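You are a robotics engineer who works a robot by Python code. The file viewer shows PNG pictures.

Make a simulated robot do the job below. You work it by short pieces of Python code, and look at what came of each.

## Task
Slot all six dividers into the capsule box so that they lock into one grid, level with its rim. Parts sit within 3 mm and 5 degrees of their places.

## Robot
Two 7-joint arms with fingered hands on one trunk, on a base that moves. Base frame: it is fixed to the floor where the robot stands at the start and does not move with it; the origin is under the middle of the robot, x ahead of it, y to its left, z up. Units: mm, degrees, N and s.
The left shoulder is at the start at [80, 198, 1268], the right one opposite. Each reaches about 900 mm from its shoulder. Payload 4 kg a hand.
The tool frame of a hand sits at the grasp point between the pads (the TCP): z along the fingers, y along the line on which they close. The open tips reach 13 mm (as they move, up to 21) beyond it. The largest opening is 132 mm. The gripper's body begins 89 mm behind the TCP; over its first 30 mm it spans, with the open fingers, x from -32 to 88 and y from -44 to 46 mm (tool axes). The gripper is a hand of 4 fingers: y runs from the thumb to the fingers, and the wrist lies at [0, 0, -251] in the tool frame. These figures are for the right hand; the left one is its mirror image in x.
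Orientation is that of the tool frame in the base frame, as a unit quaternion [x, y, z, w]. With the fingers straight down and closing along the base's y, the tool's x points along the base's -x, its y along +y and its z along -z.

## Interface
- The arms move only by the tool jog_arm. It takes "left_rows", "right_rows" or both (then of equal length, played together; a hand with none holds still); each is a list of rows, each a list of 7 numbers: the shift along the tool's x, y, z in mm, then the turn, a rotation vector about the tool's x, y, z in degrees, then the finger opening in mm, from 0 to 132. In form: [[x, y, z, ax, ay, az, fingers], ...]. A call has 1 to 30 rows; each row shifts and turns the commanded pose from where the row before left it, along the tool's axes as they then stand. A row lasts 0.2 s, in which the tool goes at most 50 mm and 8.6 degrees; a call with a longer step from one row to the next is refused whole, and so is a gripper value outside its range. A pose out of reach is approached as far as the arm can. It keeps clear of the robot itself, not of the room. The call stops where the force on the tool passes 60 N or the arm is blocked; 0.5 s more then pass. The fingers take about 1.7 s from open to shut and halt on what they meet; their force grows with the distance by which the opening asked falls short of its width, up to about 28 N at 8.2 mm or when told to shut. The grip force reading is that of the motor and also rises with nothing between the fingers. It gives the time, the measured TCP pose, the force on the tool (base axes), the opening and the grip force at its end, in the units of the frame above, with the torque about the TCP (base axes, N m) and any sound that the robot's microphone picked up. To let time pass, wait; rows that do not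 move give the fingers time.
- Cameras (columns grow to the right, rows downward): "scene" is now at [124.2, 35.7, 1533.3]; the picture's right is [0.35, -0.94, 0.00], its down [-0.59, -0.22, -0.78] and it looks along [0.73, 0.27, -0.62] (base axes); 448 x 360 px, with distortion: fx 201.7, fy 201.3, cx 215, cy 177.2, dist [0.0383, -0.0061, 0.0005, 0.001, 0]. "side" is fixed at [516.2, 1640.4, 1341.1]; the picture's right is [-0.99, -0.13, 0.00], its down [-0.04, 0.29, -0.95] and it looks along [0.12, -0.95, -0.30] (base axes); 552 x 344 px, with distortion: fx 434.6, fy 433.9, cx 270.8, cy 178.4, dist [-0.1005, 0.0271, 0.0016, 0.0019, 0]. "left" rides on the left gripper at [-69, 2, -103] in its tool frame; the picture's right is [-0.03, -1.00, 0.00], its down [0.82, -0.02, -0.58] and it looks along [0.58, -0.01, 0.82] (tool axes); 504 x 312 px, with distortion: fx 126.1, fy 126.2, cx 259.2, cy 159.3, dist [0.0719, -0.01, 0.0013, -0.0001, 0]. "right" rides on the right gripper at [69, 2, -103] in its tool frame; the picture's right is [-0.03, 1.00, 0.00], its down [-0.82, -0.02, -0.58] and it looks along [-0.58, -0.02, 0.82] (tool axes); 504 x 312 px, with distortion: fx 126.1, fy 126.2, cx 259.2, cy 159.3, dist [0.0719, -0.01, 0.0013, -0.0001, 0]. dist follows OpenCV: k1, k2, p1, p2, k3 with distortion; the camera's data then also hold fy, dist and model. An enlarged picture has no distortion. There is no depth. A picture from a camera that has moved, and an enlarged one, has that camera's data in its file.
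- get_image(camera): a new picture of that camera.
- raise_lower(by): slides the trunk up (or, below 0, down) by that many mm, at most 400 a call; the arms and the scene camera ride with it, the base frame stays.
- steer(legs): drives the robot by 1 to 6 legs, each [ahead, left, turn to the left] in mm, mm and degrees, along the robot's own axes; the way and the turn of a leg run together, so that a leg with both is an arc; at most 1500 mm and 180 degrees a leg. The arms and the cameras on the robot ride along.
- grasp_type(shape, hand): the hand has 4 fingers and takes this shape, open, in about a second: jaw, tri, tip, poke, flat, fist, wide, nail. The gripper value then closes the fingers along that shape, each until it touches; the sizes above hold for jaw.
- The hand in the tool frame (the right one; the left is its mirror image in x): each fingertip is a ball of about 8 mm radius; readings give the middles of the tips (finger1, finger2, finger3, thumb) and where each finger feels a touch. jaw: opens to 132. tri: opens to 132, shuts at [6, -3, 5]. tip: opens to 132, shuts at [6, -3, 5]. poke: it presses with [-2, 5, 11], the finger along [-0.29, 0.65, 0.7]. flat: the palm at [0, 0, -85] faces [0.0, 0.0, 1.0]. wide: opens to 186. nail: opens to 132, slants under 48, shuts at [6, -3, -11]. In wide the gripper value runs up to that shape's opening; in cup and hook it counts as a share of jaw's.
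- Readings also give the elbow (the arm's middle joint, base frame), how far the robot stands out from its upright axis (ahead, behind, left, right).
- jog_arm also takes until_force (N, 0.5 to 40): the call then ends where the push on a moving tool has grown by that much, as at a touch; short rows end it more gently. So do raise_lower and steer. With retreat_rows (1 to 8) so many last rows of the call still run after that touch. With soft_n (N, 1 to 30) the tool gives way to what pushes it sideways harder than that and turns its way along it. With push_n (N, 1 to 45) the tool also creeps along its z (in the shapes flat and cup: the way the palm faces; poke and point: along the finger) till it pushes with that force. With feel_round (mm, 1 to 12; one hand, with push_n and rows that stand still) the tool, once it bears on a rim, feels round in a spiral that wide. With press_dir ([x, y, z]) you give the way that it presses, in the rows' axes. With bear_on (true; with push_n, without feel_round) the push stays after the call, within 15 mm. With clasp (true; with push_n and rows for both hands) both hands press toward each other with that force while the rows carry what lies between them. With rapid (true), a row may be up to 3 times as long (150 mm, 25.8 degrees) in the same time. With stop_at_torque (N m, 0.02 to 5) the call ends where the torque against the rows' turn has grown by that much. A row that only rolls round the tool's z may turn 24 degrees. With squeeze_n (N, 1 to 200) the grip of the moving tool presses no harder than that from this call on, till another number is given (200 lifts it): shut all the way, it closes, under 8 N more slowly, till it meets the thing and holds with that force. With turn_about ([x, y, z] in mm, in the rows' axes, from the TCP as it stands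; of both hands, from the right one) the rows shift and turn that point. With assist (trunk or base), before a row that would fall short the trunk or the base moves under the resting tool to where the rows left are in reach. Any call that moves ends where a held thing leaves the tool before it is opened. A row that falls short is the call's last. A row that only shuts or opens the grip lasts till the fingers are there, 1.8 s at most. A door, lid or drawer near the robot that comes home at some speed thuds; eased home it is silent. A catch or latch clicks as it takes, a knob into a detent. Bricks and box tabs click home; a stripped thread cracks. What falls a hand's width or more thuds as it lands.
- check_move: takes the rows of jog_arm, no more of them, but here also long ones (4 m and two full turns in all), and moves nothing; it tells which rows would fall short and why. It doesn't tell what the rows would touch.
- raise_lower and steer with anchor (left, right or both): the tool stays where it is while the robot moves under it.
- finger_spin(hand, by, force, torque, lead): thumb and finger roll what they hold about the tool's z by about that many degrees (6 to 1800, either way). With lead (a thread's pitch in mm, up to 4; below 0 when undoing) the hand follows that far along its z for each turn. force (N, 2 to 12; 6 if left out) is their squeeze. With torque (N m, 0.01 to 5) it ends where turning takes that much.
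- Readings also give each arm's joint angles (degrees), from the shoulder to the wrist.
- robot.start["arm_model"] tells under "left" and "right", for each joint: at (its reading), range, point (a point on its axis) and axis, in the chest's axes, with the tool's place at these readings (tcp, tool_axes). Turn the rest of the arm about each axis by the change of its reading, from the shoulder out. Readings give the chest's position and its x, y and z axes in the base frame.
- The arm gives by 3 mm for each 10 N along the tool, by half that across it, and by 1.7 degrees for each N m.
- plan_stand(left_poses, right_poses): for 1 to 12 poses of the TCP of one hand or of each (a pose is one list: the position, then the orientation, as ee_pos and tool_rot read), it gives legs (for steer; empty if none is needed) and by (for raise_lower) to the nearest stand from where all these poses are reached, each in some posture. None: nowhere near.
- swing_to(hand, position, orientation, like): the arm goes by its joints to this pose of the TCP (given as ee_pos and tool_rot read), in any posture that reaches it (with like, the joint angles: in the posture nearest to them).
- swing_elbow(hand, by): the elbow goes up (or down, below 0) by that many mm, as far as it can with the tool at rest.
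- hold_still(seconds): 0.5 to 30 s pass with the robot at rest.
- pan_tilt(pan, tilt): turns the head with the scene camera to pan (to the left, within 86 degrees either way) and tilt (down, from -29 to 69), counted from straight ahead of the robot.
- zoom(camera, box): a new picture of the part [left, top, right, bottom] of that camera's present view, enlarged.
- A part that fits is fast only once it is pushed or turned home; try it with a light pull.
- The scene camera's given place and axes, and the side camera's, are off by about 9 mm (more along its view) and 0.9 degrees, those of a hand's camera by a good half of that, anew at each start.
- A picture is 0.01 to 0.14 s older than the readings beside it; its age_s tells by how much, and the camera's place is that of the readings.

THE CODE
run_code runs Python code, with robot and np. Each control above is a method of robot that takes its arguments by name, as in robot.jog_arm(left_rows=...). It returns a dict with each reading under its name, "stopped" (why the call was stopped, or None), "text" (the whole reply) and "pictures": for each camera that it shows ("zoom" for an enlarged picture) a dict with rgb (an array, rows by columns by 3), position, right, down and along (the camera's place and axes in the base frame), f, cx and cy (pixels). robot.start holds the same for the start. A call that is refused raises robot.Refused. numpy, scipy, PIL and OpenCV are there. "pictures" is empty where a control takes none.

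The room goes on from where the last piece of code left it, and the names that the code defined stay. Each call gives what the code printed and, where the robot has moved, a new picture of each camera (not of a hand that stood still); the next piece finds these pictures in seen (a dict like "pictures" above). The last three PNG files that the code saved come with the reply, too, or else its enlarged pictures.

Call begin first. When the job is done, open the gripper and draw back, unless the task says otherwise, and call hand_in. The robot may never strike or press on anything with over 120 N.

Request:
begin()

```text
The code runs in /workdir/runs/start0.
t: 0.0
left_ee_pos: [400.2, 494.2, 985.8]
left_tool_rot: [-0.001, 1.0, 0.001, -0.001]
left_wrist_force: [-0.5, 0.4, 0.1]
left_moment: [0.01, 0.02, 0.02]
left_opening: 132.0
left_gripper_force: 0.0
left_shape: jaw
left_fingertips: [[-18.6, 73.8, 4.5], [18.3, 74.2, 4.4], [18.1, -74.8, 5.0], [-18.0, -74.0, 4.6]]
left_joint angles: [42.9, -8.1, 95.7, 29.9, 71.6, -161.1, 118.7]
left_elbow: [186.0, 295.3, 1130.0]
right_ee_pos: [629.2, 20.6, 1067.8]
right_tool_rot: [-0.001, 1.0, 0.0, -0.001]
right_wrist_force: [0.6, -0.9, -0.1]
right_moment: [0.01, -0.02, 0.01]
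right_opening: 131.8
right_gripper_force: 0.1
right_shape: jaw
right_fingertips: [[18.1, 73.7, 4.9], [-18.5, 73.5, 4.4], [-17.2, -74.0, 4.5], [18.4, -74.0, 4.7]]
right_joint angles: [-21.6, 53.0, 38.8, 26.4, 105.5, 164.2, 37.2]
right_elbow: [359.8, -88.1, 1208.6]
trunk travel left (down, up): [-678.0, 162.0]
robot x, y, heading: [-3.1, 2.8, -0.0]
stands out: [690.0, 275.0, 577.0, 284.0]
chest position: [4.2, 2.1, 1267.3]
chest axes: [[1.0, 0.0, -0.0027], [0.0, 1.0, -0.0015], [0.0027, 0.0015, 1.0]]
head pan, tilt: [20.4, 38.5]
at 0 s; pictures: scene, right, left, side
```

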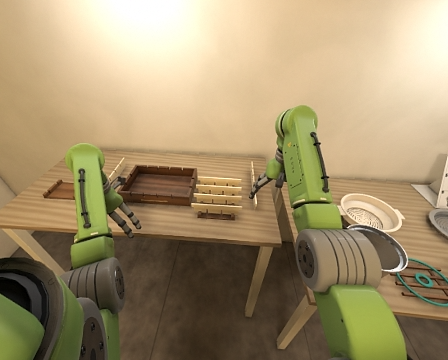

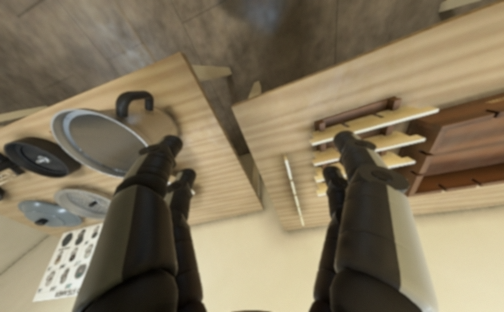

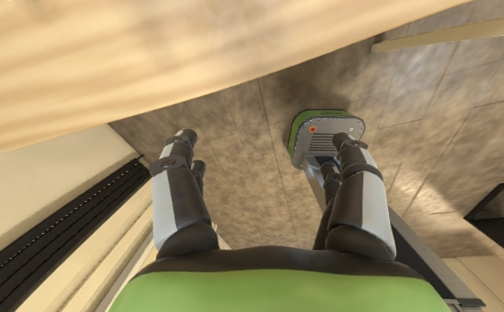

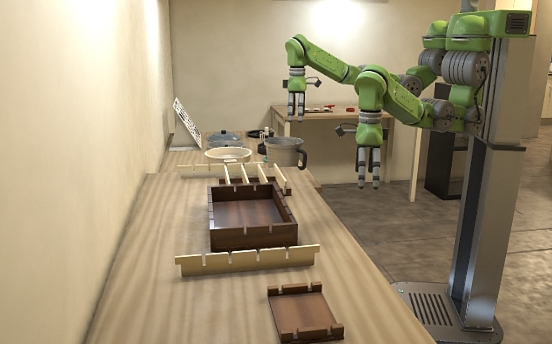

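```python
import numpy as np, cv2, json
from PIL import Image
print(robot.start.keys())
print(robot.start['arm_model'])
for k,v in robot.start['pictures'].items():
    print(k,{a:(b if a!='rgb' else b.shape) for a,b in v.items()})
r=robot.zoom(camera='scene',box=[100,140,280,240]); 
print(r['text'])
z=r['pictures']['zoom']; print({a:(b if a!='rgb' else b.shape) for a,b in z.items()})
Image.fromarray(z['rgb']).save('a.png')
r=robot.zoom(camera='side',box=[160,140,360,280]); Image.fromarray(r['pictures']['zoom']['rgb']).save('b.png')
r=robot.zoom(camera='side',box=[160,220,360,344]); Image.fromarray(r['pictures']['zoom']['rgb']).save('c.png')
```

```text
dict_keys(['stopped', 'text', 't', 'left_ee_pos', 'left_tool_rot', 'left_wrist_force', 'left_moment', 'left_opening', 'left_gripper_force', 'left_shape', 'left_fingertips', 'left_joint angles', 'left_elbow', 'right_ee_pos', 'right_tool_rot', 'right_wrist_force', 'right_moment', 'right_opening', 'right_gripper_force', 'right_shape', 'right_fingertips', 'right_joint angles', 'right_elbow', 'trunk travel left (down, up)', 'robot x, y, heading', 'stands out', 'chest position', 'chest axes', 'head pan, tilt', 'pictures', 'arm_model'])
{'left': {'at': [42.89, -8.11, 95.65, 29.9, 71.64, -161.1, 118.72], 'range': [[-107.0, 107.0], [-66.0, 124.0], [-26.0, 95.0], [2.0, 147.0], [-164.0, 164.0], [-164.0, 164.0], [-172.0, 172.0]], 'point': [[76.3, 195.5, 100.7], [76.5, 195.7, 0.6], [59.6, 179.8, -165.7], [183.6, 295.0, -136.4], [259.2, 365.2, -123.0], [393.9, 490.4, -26.8], [394.2, 490.6, -96.8]], 'axis': [[-0.0027, -0.0015, 1.0], [0.6805, -0.7327, 0.0008], [0.6805, -0.7327, 0.0008], [0.6805, -0.7327, 0.0008], [-0.649, -0.6032, -0.4636], [-0.4185, -0.7605, 0.4965], [-0.0046, -0.0023, 1.0]], 'slides': [False, False, False, False, False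, False, False], 'tcp': [395.0, 491.0, -278.2], 'tool_axes': [[-1.0, 0.0002, -0.0046], [0.0002, 1.0, 0.0023], [0.0046, 0.0023, -1.0]]}, 'right': {'at': [-21.65, 53.01, 38.8, 26.44, 105.54, 164.18, 37.19], 'range': [[-107.0, 107.0], [-66.0, 124.0], [-26.0, 95.0], [2.0, 147.0], [-164.0, 164.0], [-164.0, 164.0], [-172.0, 172.0]], 'point': [[76.3, -199.5, 100.1], [76.5, -199.4, 0.1], [201.5, -149.8, -100.6], [356.3, -88.3, -58.7], [452.1, -50.3, -43.9], [621.7, 17.0, 54.8], [622.0, 17.2, -15.2]], 'axis': [[0.0027, 0.0015, -1.0], [0.3689, -0.9295, -0.0004], [0.3689, -0.9295, -0.0004], [0.3689, -0.9295, -0.0004], [0.8175, 0.3243, 0.476], [0.6923, 0.5246, -0.4956], [0.0048, 0.0025, -1.0]], 'slides': [False, False, False, False, False, False, False], 'tcp': [622.9, 17.6, -196.5], 'tool_axes': [[-1.0, 0.0002, -0.0048], [0.0002, 1.0, 0.0025], [0.0048, 0.0025, -1.0]]}}
scene {'position': array([ 124.2,   35.7, 1533.3]), 'right': array([ 3.484e-01, -9.374e-01,  4.000e-04]), 'down': array([-0.5856, -0.218 , -0.7807]), 'along': array([ 0.7319,  0.2717, -0.6249]), 'f': 201.7, 'cx': 215.0, 'cy': 177.2, 'fy': 201.3, 'dist': array([ 0.0383, -0.0061,  0.0005,  0.001 ,  0.    ]), 'model': 'radial', 'age_s': 0.047, 'rgb': (360, 448, 3)}
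right {'position': array([ 559.7,   23.3, 1171.4]), 'right': array([ 2.510e-02,  9.997e-01, -4.000e-04]), 'down': array([ 0.8171, -0.0202,  0.5761]), 'along': array([ 0.5759, -0.0148, -0.8173]), 'f': 126.1, 'cx': 259.2, 'cy': 159.3, 'fy': 126.2, 'dist': array([ 0.0719, -0.01  ,  0.0013, -0.0001,  0.    ]), 'model': 'radial', 'age_s': 0.037, 'rgb': (312, 504, 3)}
left {'position': array([ 469.4,  496.8, 1090.1]), 'right': array([ 2.560e-02, -9.997e-01,  2.000e-04]), 'down': array([-0.8164, -0.0209,  0.5772]), 'along': array([-0.577 , -0.0149, -0.8167]), 'f': 126.1, 'cx': 259.2, 'cy': 159.3, 'fy': 126.2, 'dist': array([ 0.0719, -0.01  ,  0.0013, -0.0001,  0.    ]), 'model': 'radial', 'age_s': 0.052, 'rgb': (312, 504, 3)}
side {'position': array([ 516.2, 1640.4, 1341.1]), 'right': array([-0.9916, -0.129 ,  0.    ]), 'down': array([-0.0383,  0.2948, -0.9548]), 'along': array([ 0.1231, -0.9468, -0.2973]), 'f': 434.6, 'cx': 270.8, 'cy': 178.4, 'fy': 433.9, 'dist': array([-0.1005,  0.0271,  0.0016,  0.0019,  0.    ]), 'model': 'radial', 'age_s': 0.042, 'rgb': (344, 552, 3)}
2.51 times; it has an f, cx and cy of its own
{'position': array([ 124.2,   35.7, 1533.3]), 'right': array([ 3.484e-01, -9.374e-01,  4.000e-04]), 'down': array([-0.5856, -0.218 , -0.7807]), 'along': array([ 0.7319,  0.2717, -0.6249]), 'f': 506.2, 'cx': 285.7, 'cy': 147.3, 'age_s': 0.047, 'rgb': (358, 448, 3)}
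at 0 s; pictures: a.png, b.png, c.png
```

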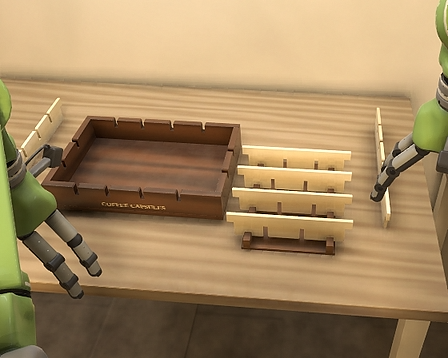

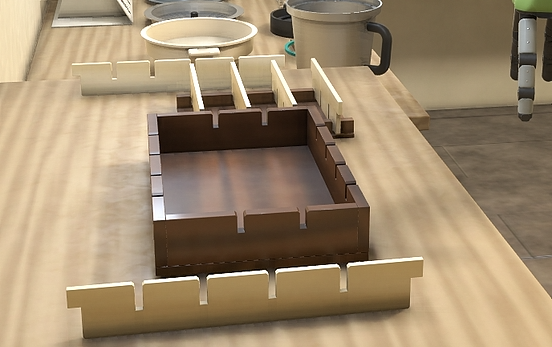

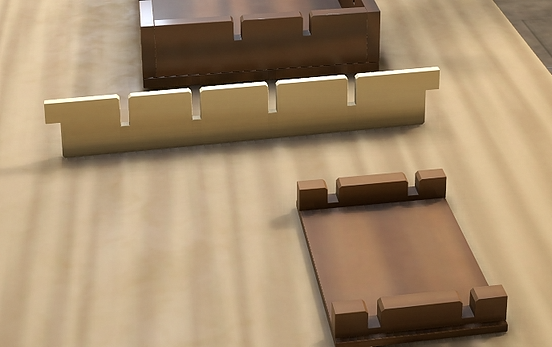

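```python
from scipy.spatial.transform import Rotation as Rot
def ray(p,u,v):
    f=p['f']; fy=p.get('fy',f)
    if 'dist' in p and p['dist'] is not None:
        K=np.array([[f,0,p['cx']],[0,fy,p['cy']],[0,0,1.]])
        xy=cv2.undistortPointsIter(np.array([[[u,v]]],float),K,np.array(p['dist'],float),None,None,(cv2.TERM_CRITERIA_COUNT|cv2.TERM_CRITERIA_EPS,100,1e-9))[0,0]
    else:
        xy=[(u-p['cx'])/f,(v-p['cy'])/fy]
    d=xy[0]*np.array(p['right'])+xy[1]*np.array(p['down'])+np.array(p['along'])
    return np.array(p['position'],float),d/np.linalg.norm(d)
def proj(p,P):
    P=np.atleast_2d(np.array(P,float))-np.array(p['position'])
    x=P@p['right'];y=P@p['down'];z=P@p['along']
    x=x/z;y=y/z
    f=p['f']; fy=p.get('fy',f)
    if 'dist' in p and p['dist'] is not None:
        k1,k2,p1,p2,k3=p['dist']; r2=x*x+y*y; s=1+k1*r2+k2*r2**2+k3*r2**3
        x,y=x*s+2*p1*x*y+p2*(r2+2*x*x), y*s+p1*(r2+2*y*y)+2*p2*x*y
    return np.stack([f*x+p['cx'],fy*y+p['cy']],1)
def onz(p,u,v,z):
    o,d=ray(p,u,v); return o+d*(z-o[2])/d[2]
def tri(obs):
    A=np.zeros((3,3));b=np.zeros(3)
    rs=[ray(*o) for o in obs]
    for o,d in rs:
        M=np.eye(3)-np.outer(d,d);A+=M;b+=M@o
    P=np.linalg.solve(A,b)
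    return P,[round(float(np.linalg.norm(np.cross(P-o,d))),1) for o,d in rs]
def zm(cam,box,name=None,up=2):
    z=robot.zoom(camera=cam,box=[int(b) for b in box])['pictures']['zoom']
    if up!=1:
        z=dict(z); h,w=z['rgb'].shape[:2]
        z['rgb']=cv2.resize(z['rgb'],(w*up,h*up),interpolation=cv2.INTER_CUBIC)
        z['f']*=up; z['cx']=(z['cx']+.5)*up-.5; z['cy']=(z['cy']+.5)*up-.5
        if 'fy' in z: z['fy']*=up
    if name: Image.fromarray(z['rgb']).save(name)
    return z
np.set_printoptions(precision=1,suppress=True)
A=zm('scene',[115,155,205,215],'a.png')
B=zm('scene',[185,155,275,225],'b.png')
C=zm('side',[165,150,330,280],'c.png')
print(A['rgb'].shape,B['rgb'].shape,C['rgb'].shape)
```

```text
(716, 896, 3) (716, 896, 3) (694, 1104, 3)
at 0 s; pictures: a.png, b.png, c.png
```

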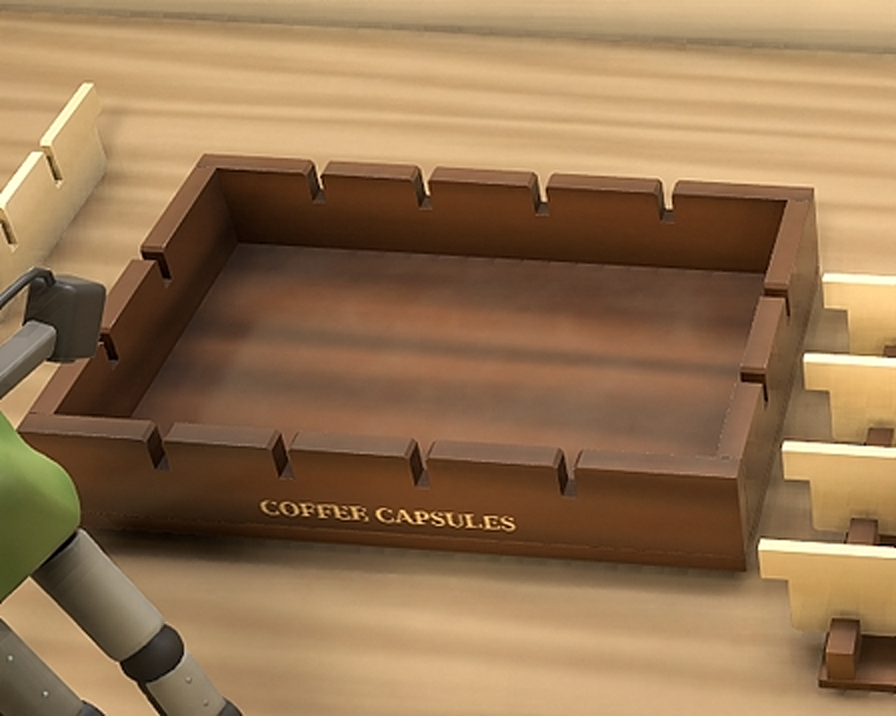

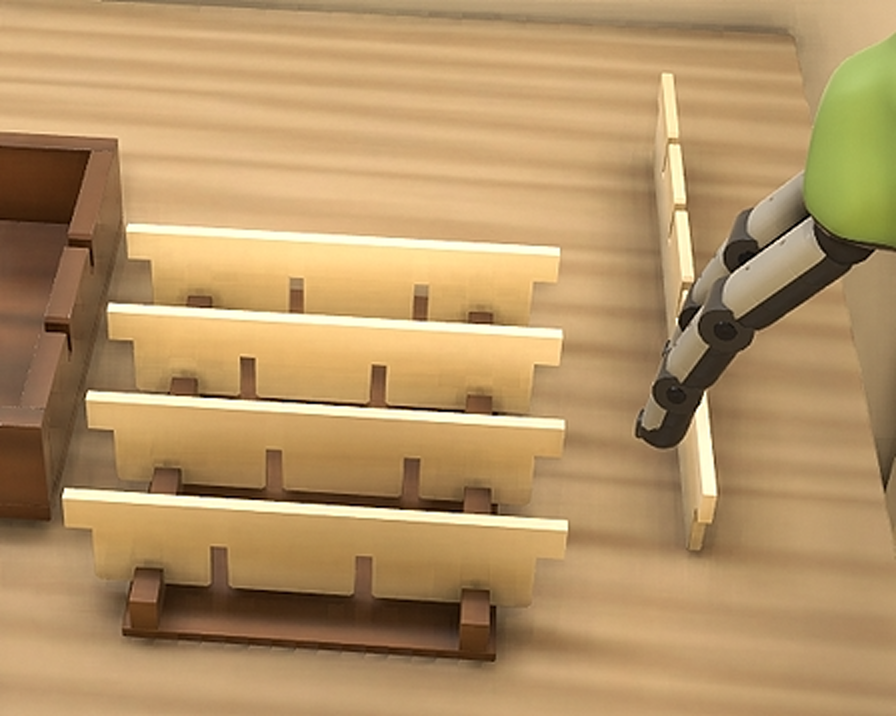

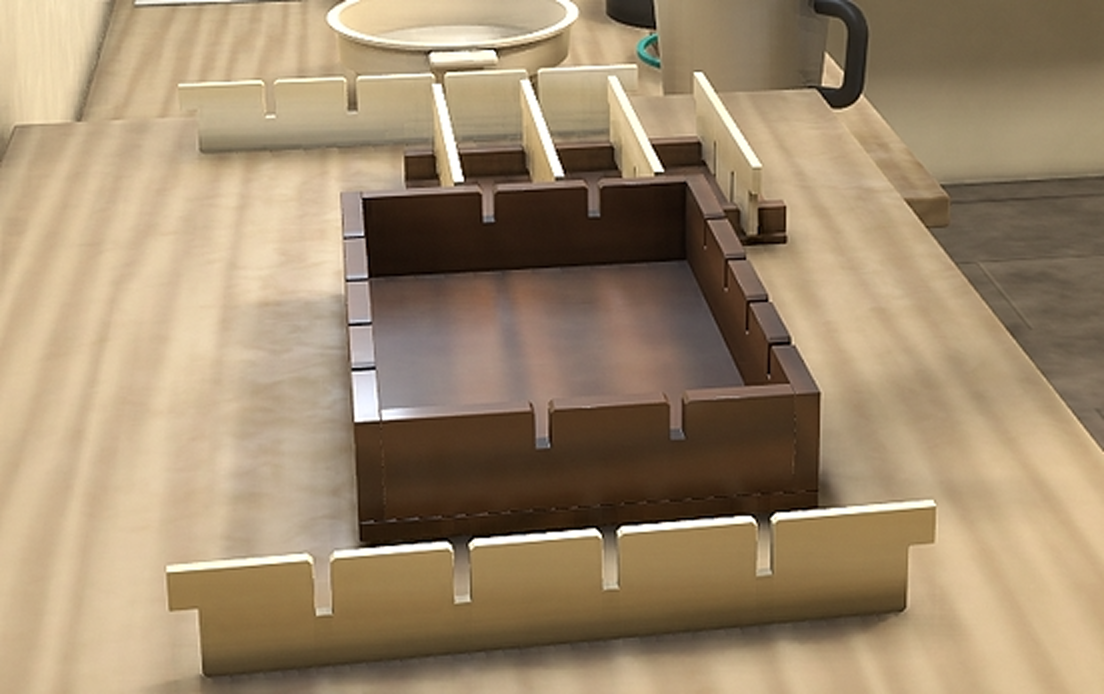

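```python
cs={'FL':((203,155),(355,423)),'NL':((19,429),(820,392)),'FR':((815,188),(341,193)),'NR':((740,476),(708,176))}
for k,(a,c) in cs.items(): print(k,*tri([(A,*a),(C,*c)]))
print('long R far',*tri([(B,667,74),(C,179,86)]))
print('long R near',*tri([(B,709,495),(C,637,66)]))
print('long R near bottom',*tri([(B,695,549),(C,622,128)]))
print('long L far',*tri([(A,88,84),(C,167,569)]))
print('short near, R end',*tri([(B,567,525),(C,698,73)]))
print('short near, L end',*tri([(B,63,494),(C,757,167)]))
print('short far, R end',*tri([(B,559,251),(C,437,85)]))
print('NR bottom',onz(A,745,570,780))
```

```text
FL [785.  722.7 923.4] [5.1, 5.1]
NL [581.7 665.5 924.8] [5.7, 5.7]
FR [873.9 413.3 924. ] [1.6, 1.6]
NR [667.6 355.7 925.5] [3.3, 3.3]
long R far [1056.1  166.2  910.5] [1.7, 1.7]
long R near [746.8  80.8 912.7] [2.1, 2.1]
long R near bottom [757.6  83.3 867. ] [2.0, 2.0]
long L far [832.5 840.7 909.8] [6.4, 6.4]
short near, R end [697.5 131.2 923.6] [1.2, 1.2]
short near, L end [638.9 332.2 923.2] [0.9, 0.9]
short far, R end [870.  179.7 922.5] [0.9, 0.9]
NR bottom [742.9 400.9 780. ]
at 0 s; pictures: none, as the robot has not moved
```

```python
def along(p,pts,z):
    P=np.array([onz(p,u,v,z) for u,v in pts]); d=P[-1]-P[0]; L=np.linalg.norm(d); d/=L
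    s=(P-P[0])@d
    return P[0],P[-1],s,np.diff(s),np.degrees(np.arctan2(d[1],d[0]))
print('box far wall L->R',along(A,[(203,155),(321,161),(426,167),(545,173),(669,180),(815,188)],924))
print('box near wall L->R',along(A,[(19,429),(157,438),(281,446),(419,455),(568,465),(740,476)],924))
print('box left wall far->near',along(C,[(355,423),(542,410),(676,402),(820,392)],924))
print('box right wall far->near',along(C,[(341,193),(488,185),(593,181),(708,176)],924))
print('long L far->near',along(C,[(167,569),(322,556),(461,543),(610,530),(764,517),(935,503)],911))
print('long R far->near',along(C,[(179,86),(269,82),(351,78),(440,74),(532,70),(637,66)],911))
D=zm('side',[170,155,270,190],'a.png')
E=zm('side',[170,235,325,285],'b.png')
F=zm('scene',[190,170,250,225],'c.png')
# table edges
S=robot.start['pictures']['scene']
for uv in [(0,228),(140,236),(281,244),(266,156),(110,152)]: print(uv,onz(S,*uv,865))
```

```text
box far wall L->R (array([791.7, 725.4, 924. ]), array([876.5, 414. , 924. ]), array([  0. ,  63.2, 119.2, 182. , 247. , 322.8]), array([63.2, 56. , 62.8, 65. , 75.8]), np.float64(-74.77647573065629))
box near wall L->R (array([589.3, 668.3, 924. ]), array([673.5, 357.2, 924. ]), array([  0. ,  63. , 119. , 180.8, 246.9, 322.3]), array([63. , 56. , 61.8, 66.1, 75.3]), np.float64(-74.85868384960102))
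box left wall far->near (array([778.7, 732.2, 924. ]), array([576.5, 670.9, 924. ]), array([  0. ,  83.4, 144.3, 211.3]), array([83.4, 60.9, 67. ]), np.float64(-163.15880152458362))
box right wall far->near (array([871.9, 417. , 924. ]), array([664.9, 357.8, 924. ]), array([  0. ,  85.2, 146.9, 215.3]), array([85.2, 61.6, 68.5]), np.float64(-164.0352323845504))
long L far->near (array([824. , 851.6, 911. ]), array([521.8, 752.6, 911. ]), array([  0. ,  61.1, 117.3, 178.9, 244. , 318. ]), array([61.1, 56.2, 61.6, 65.1, 74. ]), np.float64(-161.84563582808948))
long R far->near (array([1058.2,  163. ,  911. ]), array([750. ,  69.2, 911. ]), array([  0. ,  61.7, 118.7, 181.2, 246.7, 322.2]), array([61.7, 56.9, 62.6, 65.5, 75.5]), np.float64(-163.08321799720468))
(0, 228) [ 312.3 1007.9  865. ]
(140, 236) [464.6 471.1 865. ]
(281, 244) [618.7 -43.  865. ]
(266, 156) [1209.1  107.6  865. ]
(110, 152) [ 914.8 1026.   865. ]
at 0 s; pictures: a.png, b.png, c.png
```

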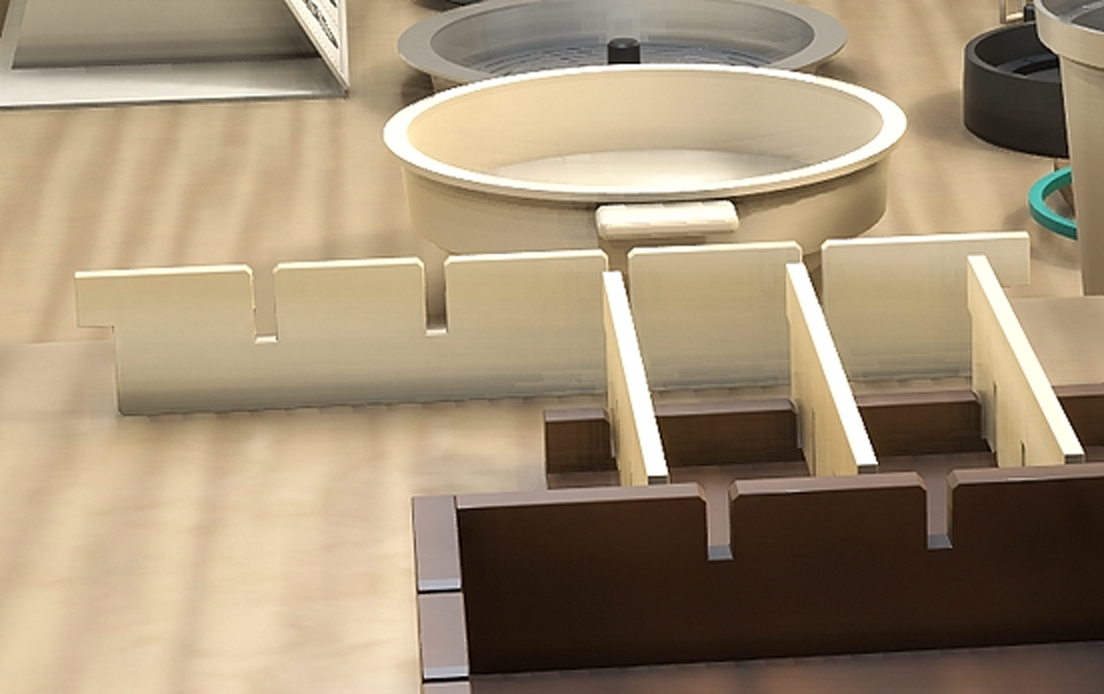

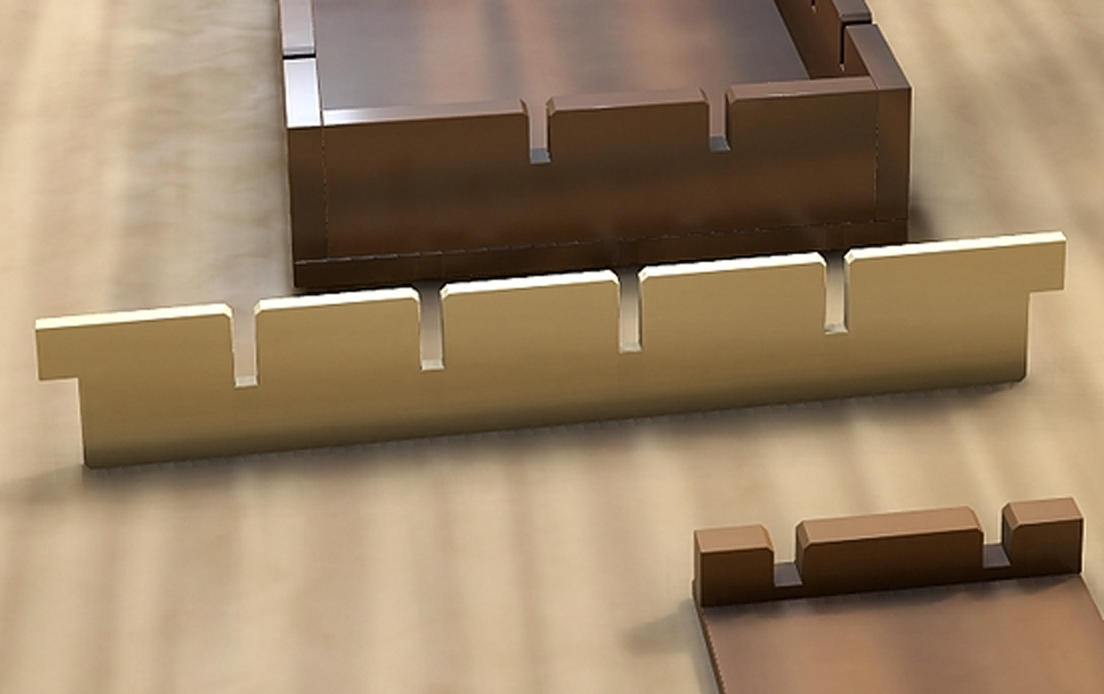

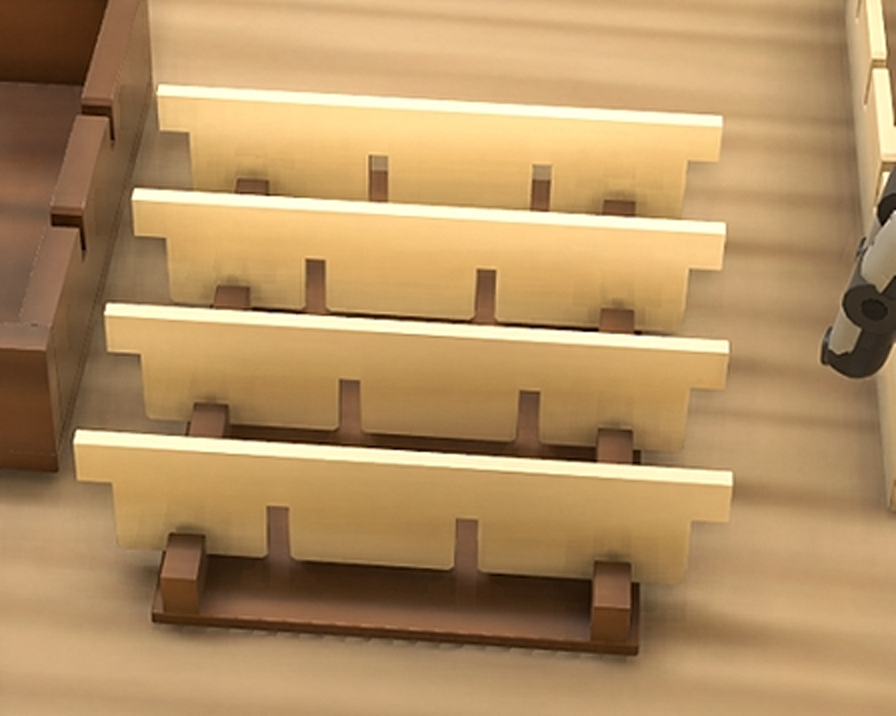

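```python
print('short1',along(F,[(75,438),(282,449),(467,461),(733,477)],924)[3])
r=robot.get_image(camera='scene'); print(r.keys()); print(r['text'])
def Rdown(yaw):
    # fingers down; yaw=0 -> tool x=-X, y=+Y
    return Rot.from_euler('z',yaw,degrees=True)*Rot.from_quat([0,1,0,0])
def pose(p,yaw): return list(map(float,p))+list(map(float,Rdown(yaw).as_quat()))
for name,L,Rr in [('all',[pose([675,800,905],17),pose([735,540,920],107)],[pose([901,123,905],17),pose([700,530,920],107),pose([668,232,915],107),pose([700,635,920],17),pose([700,635,920],197),pose([840,280,915],107)])]:
    print(robot.plan_stand(left_poses=L,right_poses=Rr)['text'])
```

```text
short1 [66.3 58.8 83.6]
dict_keys(['stopped', 'text', 'taken', 'pictures'])
taken
legs: [[375.0, 450.0, 0.0]]
by: 100.0
at 0 s; pictures: scene, side
```

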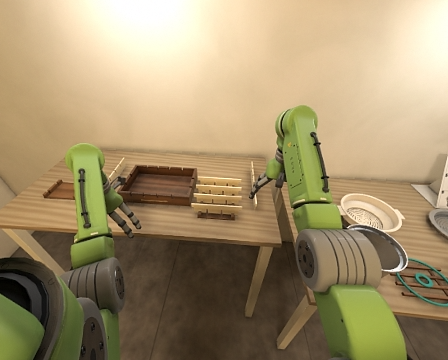

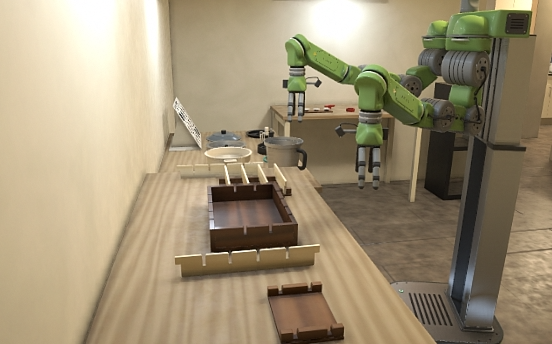

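```python
r=robot.raise_lower(by=100); print(r['stopped'],r['left_ee_pos'],r['right_ee_pos'])
r=robot.steer(legs=[[0,0,16.5],[320,230,0]]); print(r['text'])
r=robot.pan_tilt(pan=0,tilt=55)
ST=r
```

```text
None [401.0, 493.9, 1085.6] [630.0, 21.4, 1167.6]
t: 5.8
left_ee_pos: [499.7, 894.5, 1085.0]
left_tool_rot: [-0.141, 0.99, -0.001, -0.002]
left_wrist_force: [0.6, 0.2, 1.3]
left_moment: [0.01, 0.0, 0.01]
left_opening: 132.0
left_gripper_force: 0.0
left_shape: jaw
left_fingertips: [[-18.6, 73.8, 4.5], [18.3, 74.2, 4.4], [18.1, -74.8, 5.0], [-18.0, -74.0, 4.6]]
left_joint angles: [42.8, -7.7, 96.8, 28.2, 71.2, -160.6, 118.3]
left_elbow: [349.9, 644.4, 1232.0]
right_ee_pos: [850.9, 503.8, 1166.2]
right_tool_rot: [-0.141, 0.99, 0.0, -0.001]
right_wrist_force: [0.1, -0.6, 0.1]
right_moment: [0.0, -0.01, 0.0]
right_opening: 131.8
right_gripper_force: 0.0
right_shape: jaw
right_fingertips: [[18.1, 73.7, 4.9], [-18.5, 73.5, 4.4], [-17.2, -74.0, 4.5], [18.4, -74.0, 4.7]]
right_joint angles: [-21.7, 53.4, 39.2, 25.6, 105.4, 164.3, 37.1]
right_elbow: [619.4, 323.7, 1307.1]
trunk travel left (down, up): [-775.0, 65.0]
robot x, y, heading: [251.5, 308.0, 16.3]
stands out: [692.0, 275.0, 578.0, 283.0]
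chest position: [255.4, 312.1, 1364.0]
chest axes: [[0.9603, 0.2789, -0.0041], [-0.2789, 0.9603, -0.0023], [0.0033, 0.0034, 1.0]]
head pan, tilt: [20.4, 38.5]
at 7 s; pictures: scene, right, left, side
```

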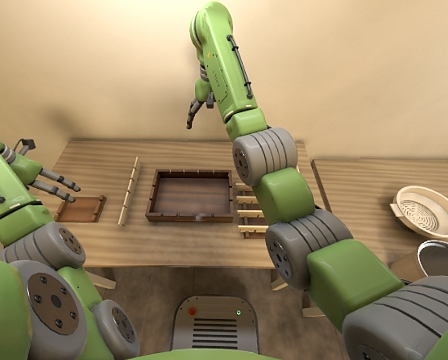

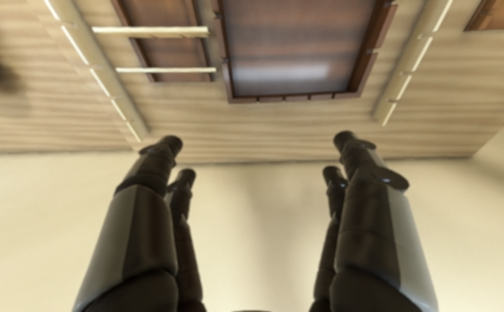

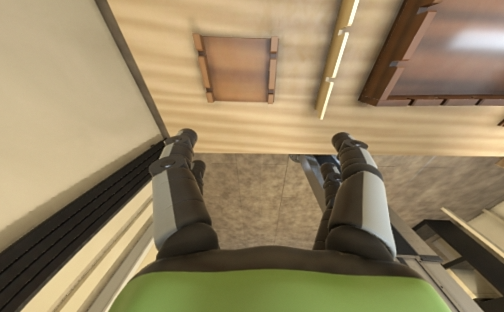

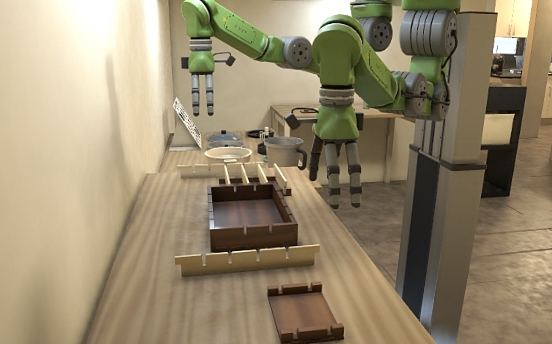

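```python
import time
H=16.3
RT=Rot.from_euler('z',H,degrees=True)
def T2B(p): return RT.apply(np.array(p,float))
def B2T(p): return RT.inv().apply(np.array(p,float))
OPEN={'left':132.,'right':132.}
def upd(r):
    global ST
    if 'right_ee_pos' in r: ST=r
    return r
def cur(h): return np.array(ST[h+'_ee_pos'],float),Rot.from_quat(ST[h+'_tool_rot'])
def yawof(R):
    y=R.apply([0,1,0]); return np.degrees(np.arctan2(-y[0],y[1]))
def mkrows(p0,R0,p1,R1,op,step=40,astep=7,rv=None):
    if rv is None: rv=(R1*R0.inv()).as_rotvec()
    n=int(max(1,np.ceil(np.linalg.norm(p1-p0)/step),np.ceil(np.degrees(np.linalg.norm(rv))/astep)))
    rows=[];R=R0;dR=Rot.from_rotvec(rv/n)
    for i in range(n):
        Rn=dR*R
        rows.append([float(x) for x in list(R.inv().apply((p1-p0)/n))+list((R.inv()*Rn).as_rotvec(degrees=True))+[op]])
        R=Rn
    return rows
def show(h):
    p,R=cur(h); z=RT.inv().apply(R.apply([0,0,1]))
    print(h,'T',B2T(p),'yaw %.2f'%(yawof(R)-H),'tilt(u,v) %.2f %.2f'%tuple(np.degrees(z[:2])),'F',B2T(ST[h+'_wrist_force']),'M',[round(x,2) for x in B2T(ST[h+'_moment']).tolist()],'op',ST[h+'_opening'],'g',ST[h+'_gripper_force'],'stop',ST['stopped'])
def jog(h,rows,**k):
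    for i in range(0,len(rows),30):
        r=upd(robot.jog_arm(**{h+'_rows':rows[i:i+30]},**k))
        if r['stopped']: break
    return r
def go(h,pT,yaw=None,op=None,step=40,astep=7,check=False,quiet=False,R1=None,**k):
    p0,R0=cur(h)
    if op is not None and not check: OPEN[h]=float(op)
    if R1 is None: R1=Rdown(yaw+H) if yaw is not None else R0
    rows=mkrows(p0,R0,T2B(pT),R1,OPEN[h],step,astep)
    if check:
        print(robot.check_move(**{h+'_rows':rows[:30]})['text']); return
    r=jog(h,rows,**k)
    if not quiet: show(h)
    return r
show('right');show('left')
print(B2T([901,123,0]),B2T([727,539,0]),B2T([675,800,0]),B2T([251.5,308,0]))
go('right',[899,-135,1060],0,check=True)
go('right',[899,-135,1060],0)
print(ST['text'])
```

```text
right T [ 955.8  243.2 1168.4] yaw -0.09 tilt(u,v) 0.00 0.00 F [ 0.   0.1 -0.2] M [0.0, 0.0, 0.02] op 131.8 g 0.1 stop None
left T [ 728.8  716.9 1085.5] yaw -0.09 tilt(u,v) -0.13 -0.10 F [ 0.1 -0.2  0.5] M [-0.01, -0.02, -0.01] op 132.0 g 0.1 stop None
[ 899.3 -134.8    0. ] [849.1 313.3   0. ] [872.4 578.4   0. ] [327.8 225.    0. ]
every row is in reach
right fingertips at the last pose, as now bent (base frame): [[862.0, 188.0, 1056.0], [896.0, 198.0, 1056.0], [938.0, 56.0, 1056.0], [903.0, 46.0, 1056.0]]
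right T [ 899.1 -133.6 1059.8] yaw -0.09 tilt(u,v) -0.10 0.13 F [ 0.4 -0.   0.4] M [0.04, -0.02, -0.03] op 131.8 g 0.0 stop None
t: 10.0
left_ee_pos: [498.3, 892.9, 1087.1]
left_tool_rot: [-0.141, 0.99, 0.0, -0.001]
left_wrist_force: [-0.1, 1.0, -0.8]
left_moment: [-0.04, 0.02, -0.05]
left_opening: 132.0
left_gripper_force: 0.0
left_shape: jaw
left_fingertips: [[-18.6, 73.8, 4.5], [18.3, 74.2, 4.4], [18.1, -74.8, 5.0], [-18.0, -74.0, 4.6]]
left_joint angles: [42.8, -8.5, 93.6, 31.6, 69.7, -159.0, 116.8]
left_elbow: [347.0, 643.8, 1232.4]
right_ee_pos: [900.5, 124.1, 1059.8]
right_tool_rot: [-0.141, 0.99, 0.001, -0.001]
right_wrist_force: [0.4, 0.1, 0.4]
right_moment: [0.04, -0.01, -0.03]
right_opening: 131.8
right_gripper_force: 0.0
right_shape: jaw
right_fingertips: [[18.1, 73.7, 4.9], [-18.5, 73.5, 4.4], [-17.2, -74.0, 4.5], [18.4, -74.0, 4.7]]
right_joint angles: [18.1, 16.3, 67.1, 28.2, 122.0, 145.3, 13.9]
right_elbow: [601.7, 131.7, 1235.9]
right joints allow a turn about the tool's z of: [170.0, -190.0]
trunk travel left (down, up): [-775.0, 65.0]
robot x, y, heading: [251.4, 308.0, 16.3]
stands out: [627.0, 275.0, 576.0, 440.0]
chest position: [254.9, 307.4, 1379.1]
chest axes: [[0.9603, 0.2789, -0.0024], [-0.2789, 0.9603, -0.0001], [0.0023, 0.0007, 1.0]]
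head pan, tilt: [0.0, 54.9]
at 10 s; pictures: scene, right, side
```

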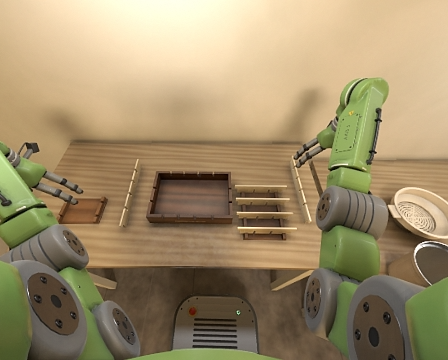

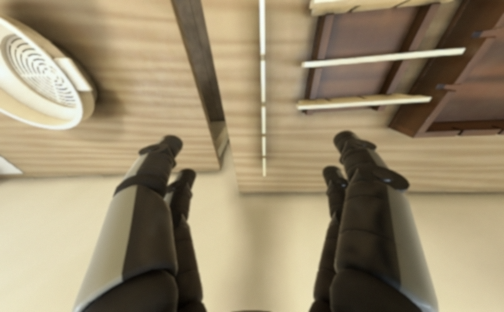

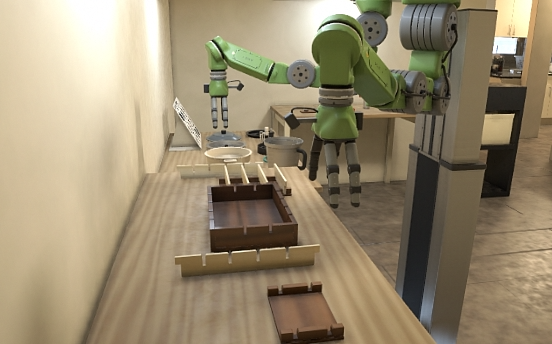

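```python
SIZE={'scene':(448,360),'side':(552,344),'left':(504,312),'right':(504,312)}
def toT(p):
    q=dict(p)
    for k in ('position','right','down','along'): q[k]=B2T(p[k])
    return q
def snap(cam): return toT(robot.get_image(camera=cam)['pictures'][cam])
def mosaic(cam,pts=None,box=None,zf=4,name=None,margin=6,scale=1.0):
    base=snap(cam); W,Hh=SIZE[cam]
    if box is None:
        uv=proj(base,pts); box=[uv[:,0].min()-margin,uv[:,1].min()-margin,uv[:,0].max()+margin,uv[:,1].max()+margin]
    l,t,r,b=max(0,box[0]),max(0,box[1]),min(W,box[2]),min(Hh,box[3])
    tw,th=W/zf,Hh/zf
    nx=int(max(1,np.ceil((r-l-tw)/(tw*.8))+1)); ny=int(max(1,np.ceil((b-t-th)/(th*.8))+1))
    xs=np.linspace(l,r-tw,nx) if nx>1 else [np.clip((l+r-tw)/2,0,W-tw)]
    ys=np.linspace(t,b-th,ny) if ny>1 else [np.clip((t+b-th)/2,0,Hh-th)]
    tiles=[robot.zoom(camera=cam,box=[int(round(x)),int(round(y)),int(round(x+tw)),int(round(y+th))])['pictures']['zoom'] for y in ys for x in xs]
    f=base['f']*zf*scale
    cs=[]
    for u,v in [(l,t),(r,t),(l,b),(r,b)]:
        o,d=ray(base,u,v); cs.append([d@base['right']/(d@base['along']),d@base['down']/(d@base['along'])])
    cs=np.array(cs); x0,y0=cs.min(0); x1,y1=cs.max(0)
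    w,h=int((x1-x0)*f),int((y1-y0)*f); cx,cy=-x0*f,-y0*f
    X,Y=np.meshgrid((np.arange(w)-cx)/f,(np.arange(h)-cy)/f)
    acc=np.zeros((h,w,3));ws=np.zeros((h,w))
    for z in tiles:
        mx=(X*z['f']+z['cx']).astype(np.float32); my=(Y*z['f']+z['cy']).astype(np.float32)
        hh,ww=z['rgb'].shape[:2]
        wt=np.clip(np.minimum(np.minimum(mx,ww-1-mx),np.minimum(my,hh-1-my)),0,30)**2
        acc+=cv2.remap(z['rgb'],mx,my,cv2.INTER_CUBIC,borderMode=cv2.BORDER_REPLICATE)*wt[...,None]; ws+=wt
    img=(acc/np.maximum(ws,1e-6)[...,None]).clip(0,255).astype(np.uint8)
    z=toT(tiles[0])
    out=dict(cam=cam,rgb=img,f=f,cx=cx,cy=cy,position=z['position'],right=z['right'],down=z['down'],along=z['along'])
    if cam in('left','right'): out['hand']=(B2T(cur(cam)[0]),RT.inv()*cur(cam)[1])
    if name: Image.fromarray(img).save(name)
    return out
def bbox3(c,half):
    c=np.array(c,float); return np.array([c+np.array(half)*[a,b,d] for a in(-1,1) for b in(-1,1) for d in(-1,1)])
t0=time.time()
S1=mosaic('scene',box=[110,150,320,245],zf=6,name='a.png')
D1=mosaic('side',box=[170,155,325,285],zf=6,name='b.png')
R1_=mosaic('right',box=[230,0,504,190],zf=4,name='c.png')
print(time.time()-t0,S1['rgb'].shape,D1['rgb'].shape,R1_['rgb'].shape)
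```

```text
12.787762641906738 (564, 1247, 3) (789, 939, 3) (712, 989, 3)
at 10 s; pictures: a.png, b.png, c.png
```

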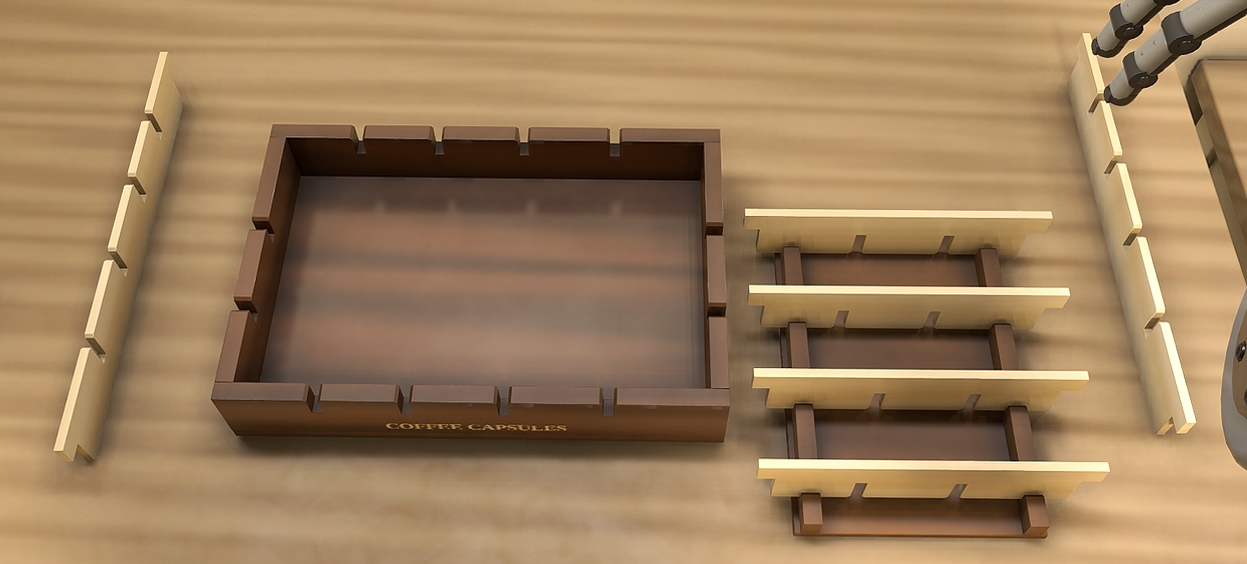

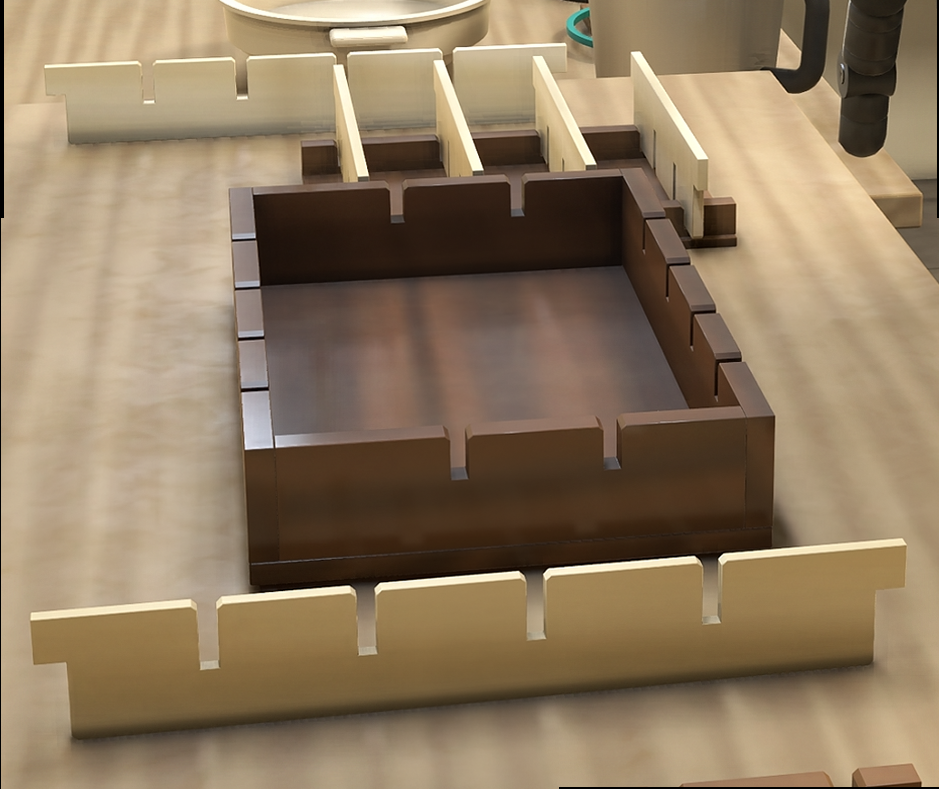

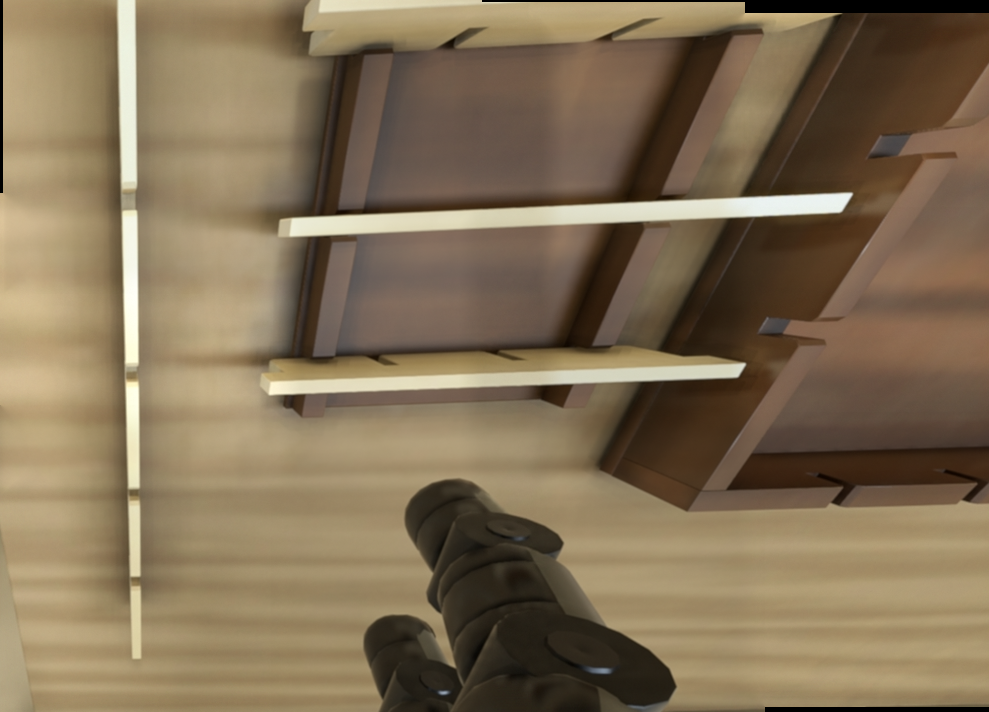

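```python
go('right',[790,200,1060],0)
V1=mosaic('right',box=[60,0,460,190],zf=3,name='a.png')
go('right',[840,110,1060],90)
V2=mosaic('right',box=[60,0,460,190],zf=3,name='b.png')
go('right',[880,200,1060],175,check=True)
print(ST['right_joint angles'])
```

```text
right T [ 788.7  198.2 1061.9] yaw -0.09 tilt(u,v) 0.00 0.00 F [ 0.7 -0.2 -0.1] M [0.0, 0.01, 0.0] op 131.8 g 0.1 stop None
right T [ 839.8  110.3 1059.4] yaw 90.12 tilt(u,v) -0.16 0.02 F [-0.4  0.6  0.2] M [0.0, 0.04, 0.01] op 131.8 g 0.1 stop None
every row is in reach
right fingertips at the last pose, as now bent (base frame): [[820.0, 370.0, 1055.0], [785.0, 363.0, 1055.0], [756.0, 508.0, 1055.0], [791.0, 515.0, 1055.0]]
[-11.0, -8.7, 91.6, 31.4, 116.3, 152.3, -53.1]
at 16 s; pictures: scene, right, side, a.png, b.png
```

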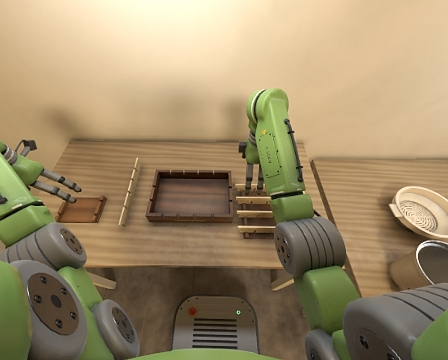

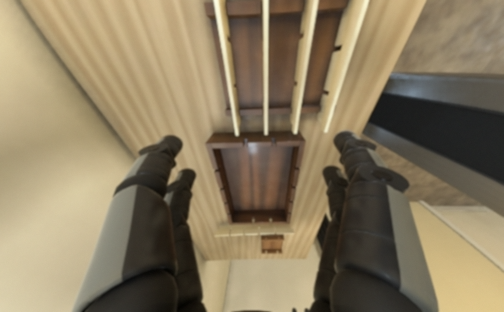

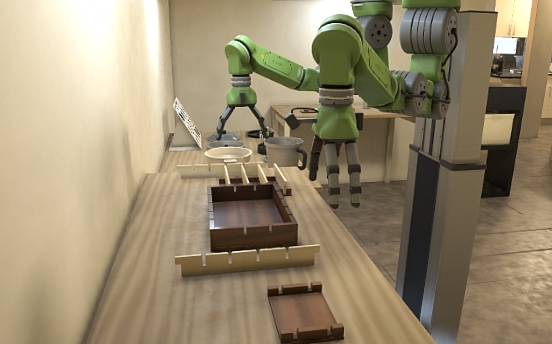

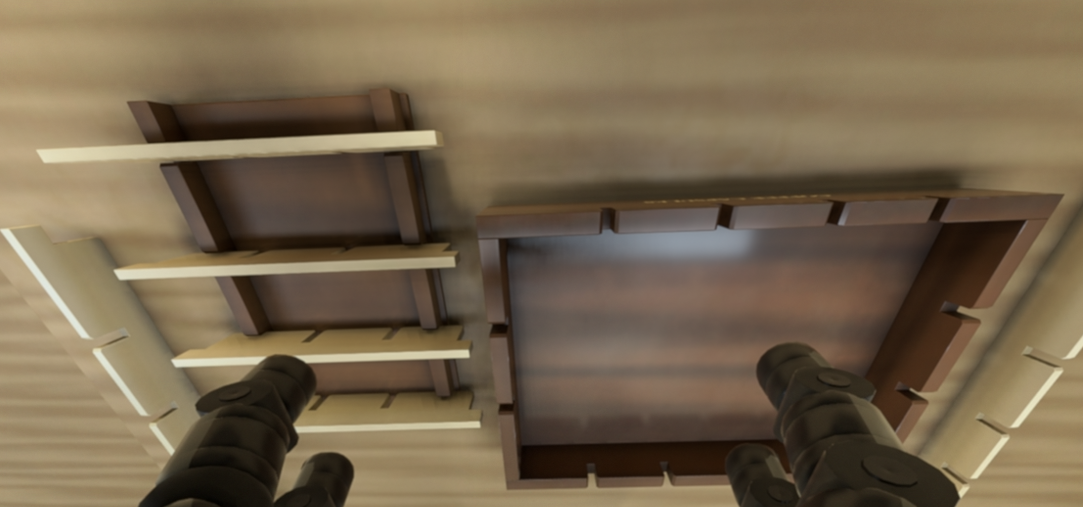

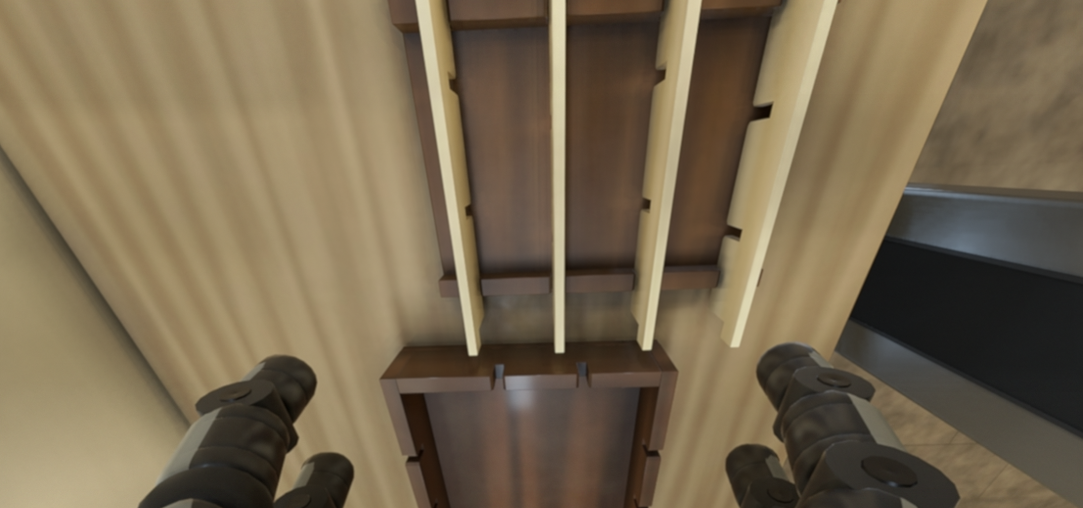

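```python
go('right',[880,200,1060],175)
V3=mosaic('right',box=[60,0,460,190],zf=3,name='a.png')
go('right',[850,200,1060],90)
V4=mosaic('right',box=[60,0,460,190],zf=3,name='b.png')
go('right',[830,300,1070],0)
go('right',[830,380,1060],-90,check=True)
go('right',[830,380,1060],-90)
V5=mosaic('right',box=[60,0,460,190],zf=3,name='c.png')
print(ST['right_joint angles'])
```

```text
right T [ 878.8  199.3 1060.4] yaw -185.05 tilt(u,v) 0.41 -0.31 F [ 0.6  0.1 -0.2] M [0.03, -0.05, 0.0] op 131.8 g 0.0 stop None
right T [ 851.5  201.5 1059.6] yaw 89.96 tilt(u,v) -0.21 0.28 F [-1.  -0.5 -0.8] M [-0.0, 0.03, 0.01] op 131.8 g 0.0 stop None
right T [ 830.8  298.8 1069.4] yaw -0.09 tilt(u,v) -0.05 -0.34 F [-0.6  0.6 -1.1] M [0.05, -0.01, 0.0] op 131.8 g 0.2 stop None
every row is in reach
right fingertips at the last pose, as now bent (base frame): [[753.0, 636.0, 1057.0], [763.0, 601.0, 1057.0], [622.0, 559.0, 1057.0], [611.0, 594.0, 1057.0]]
right T [ 828.   381.1 1060.1] yaw -89.88 tilt(u,v) -0.28 0.37 F [0.3 1.1 0. ] M [0.03, -0.01, 0.03] op 131.8 g 0.1 stop None
[-40.0, 35.2, 25.5, 57.3, 106.7, 163.3, 146.3]
at 28 s; pictures: scene, right, side, a.png, b.png, c.png
```

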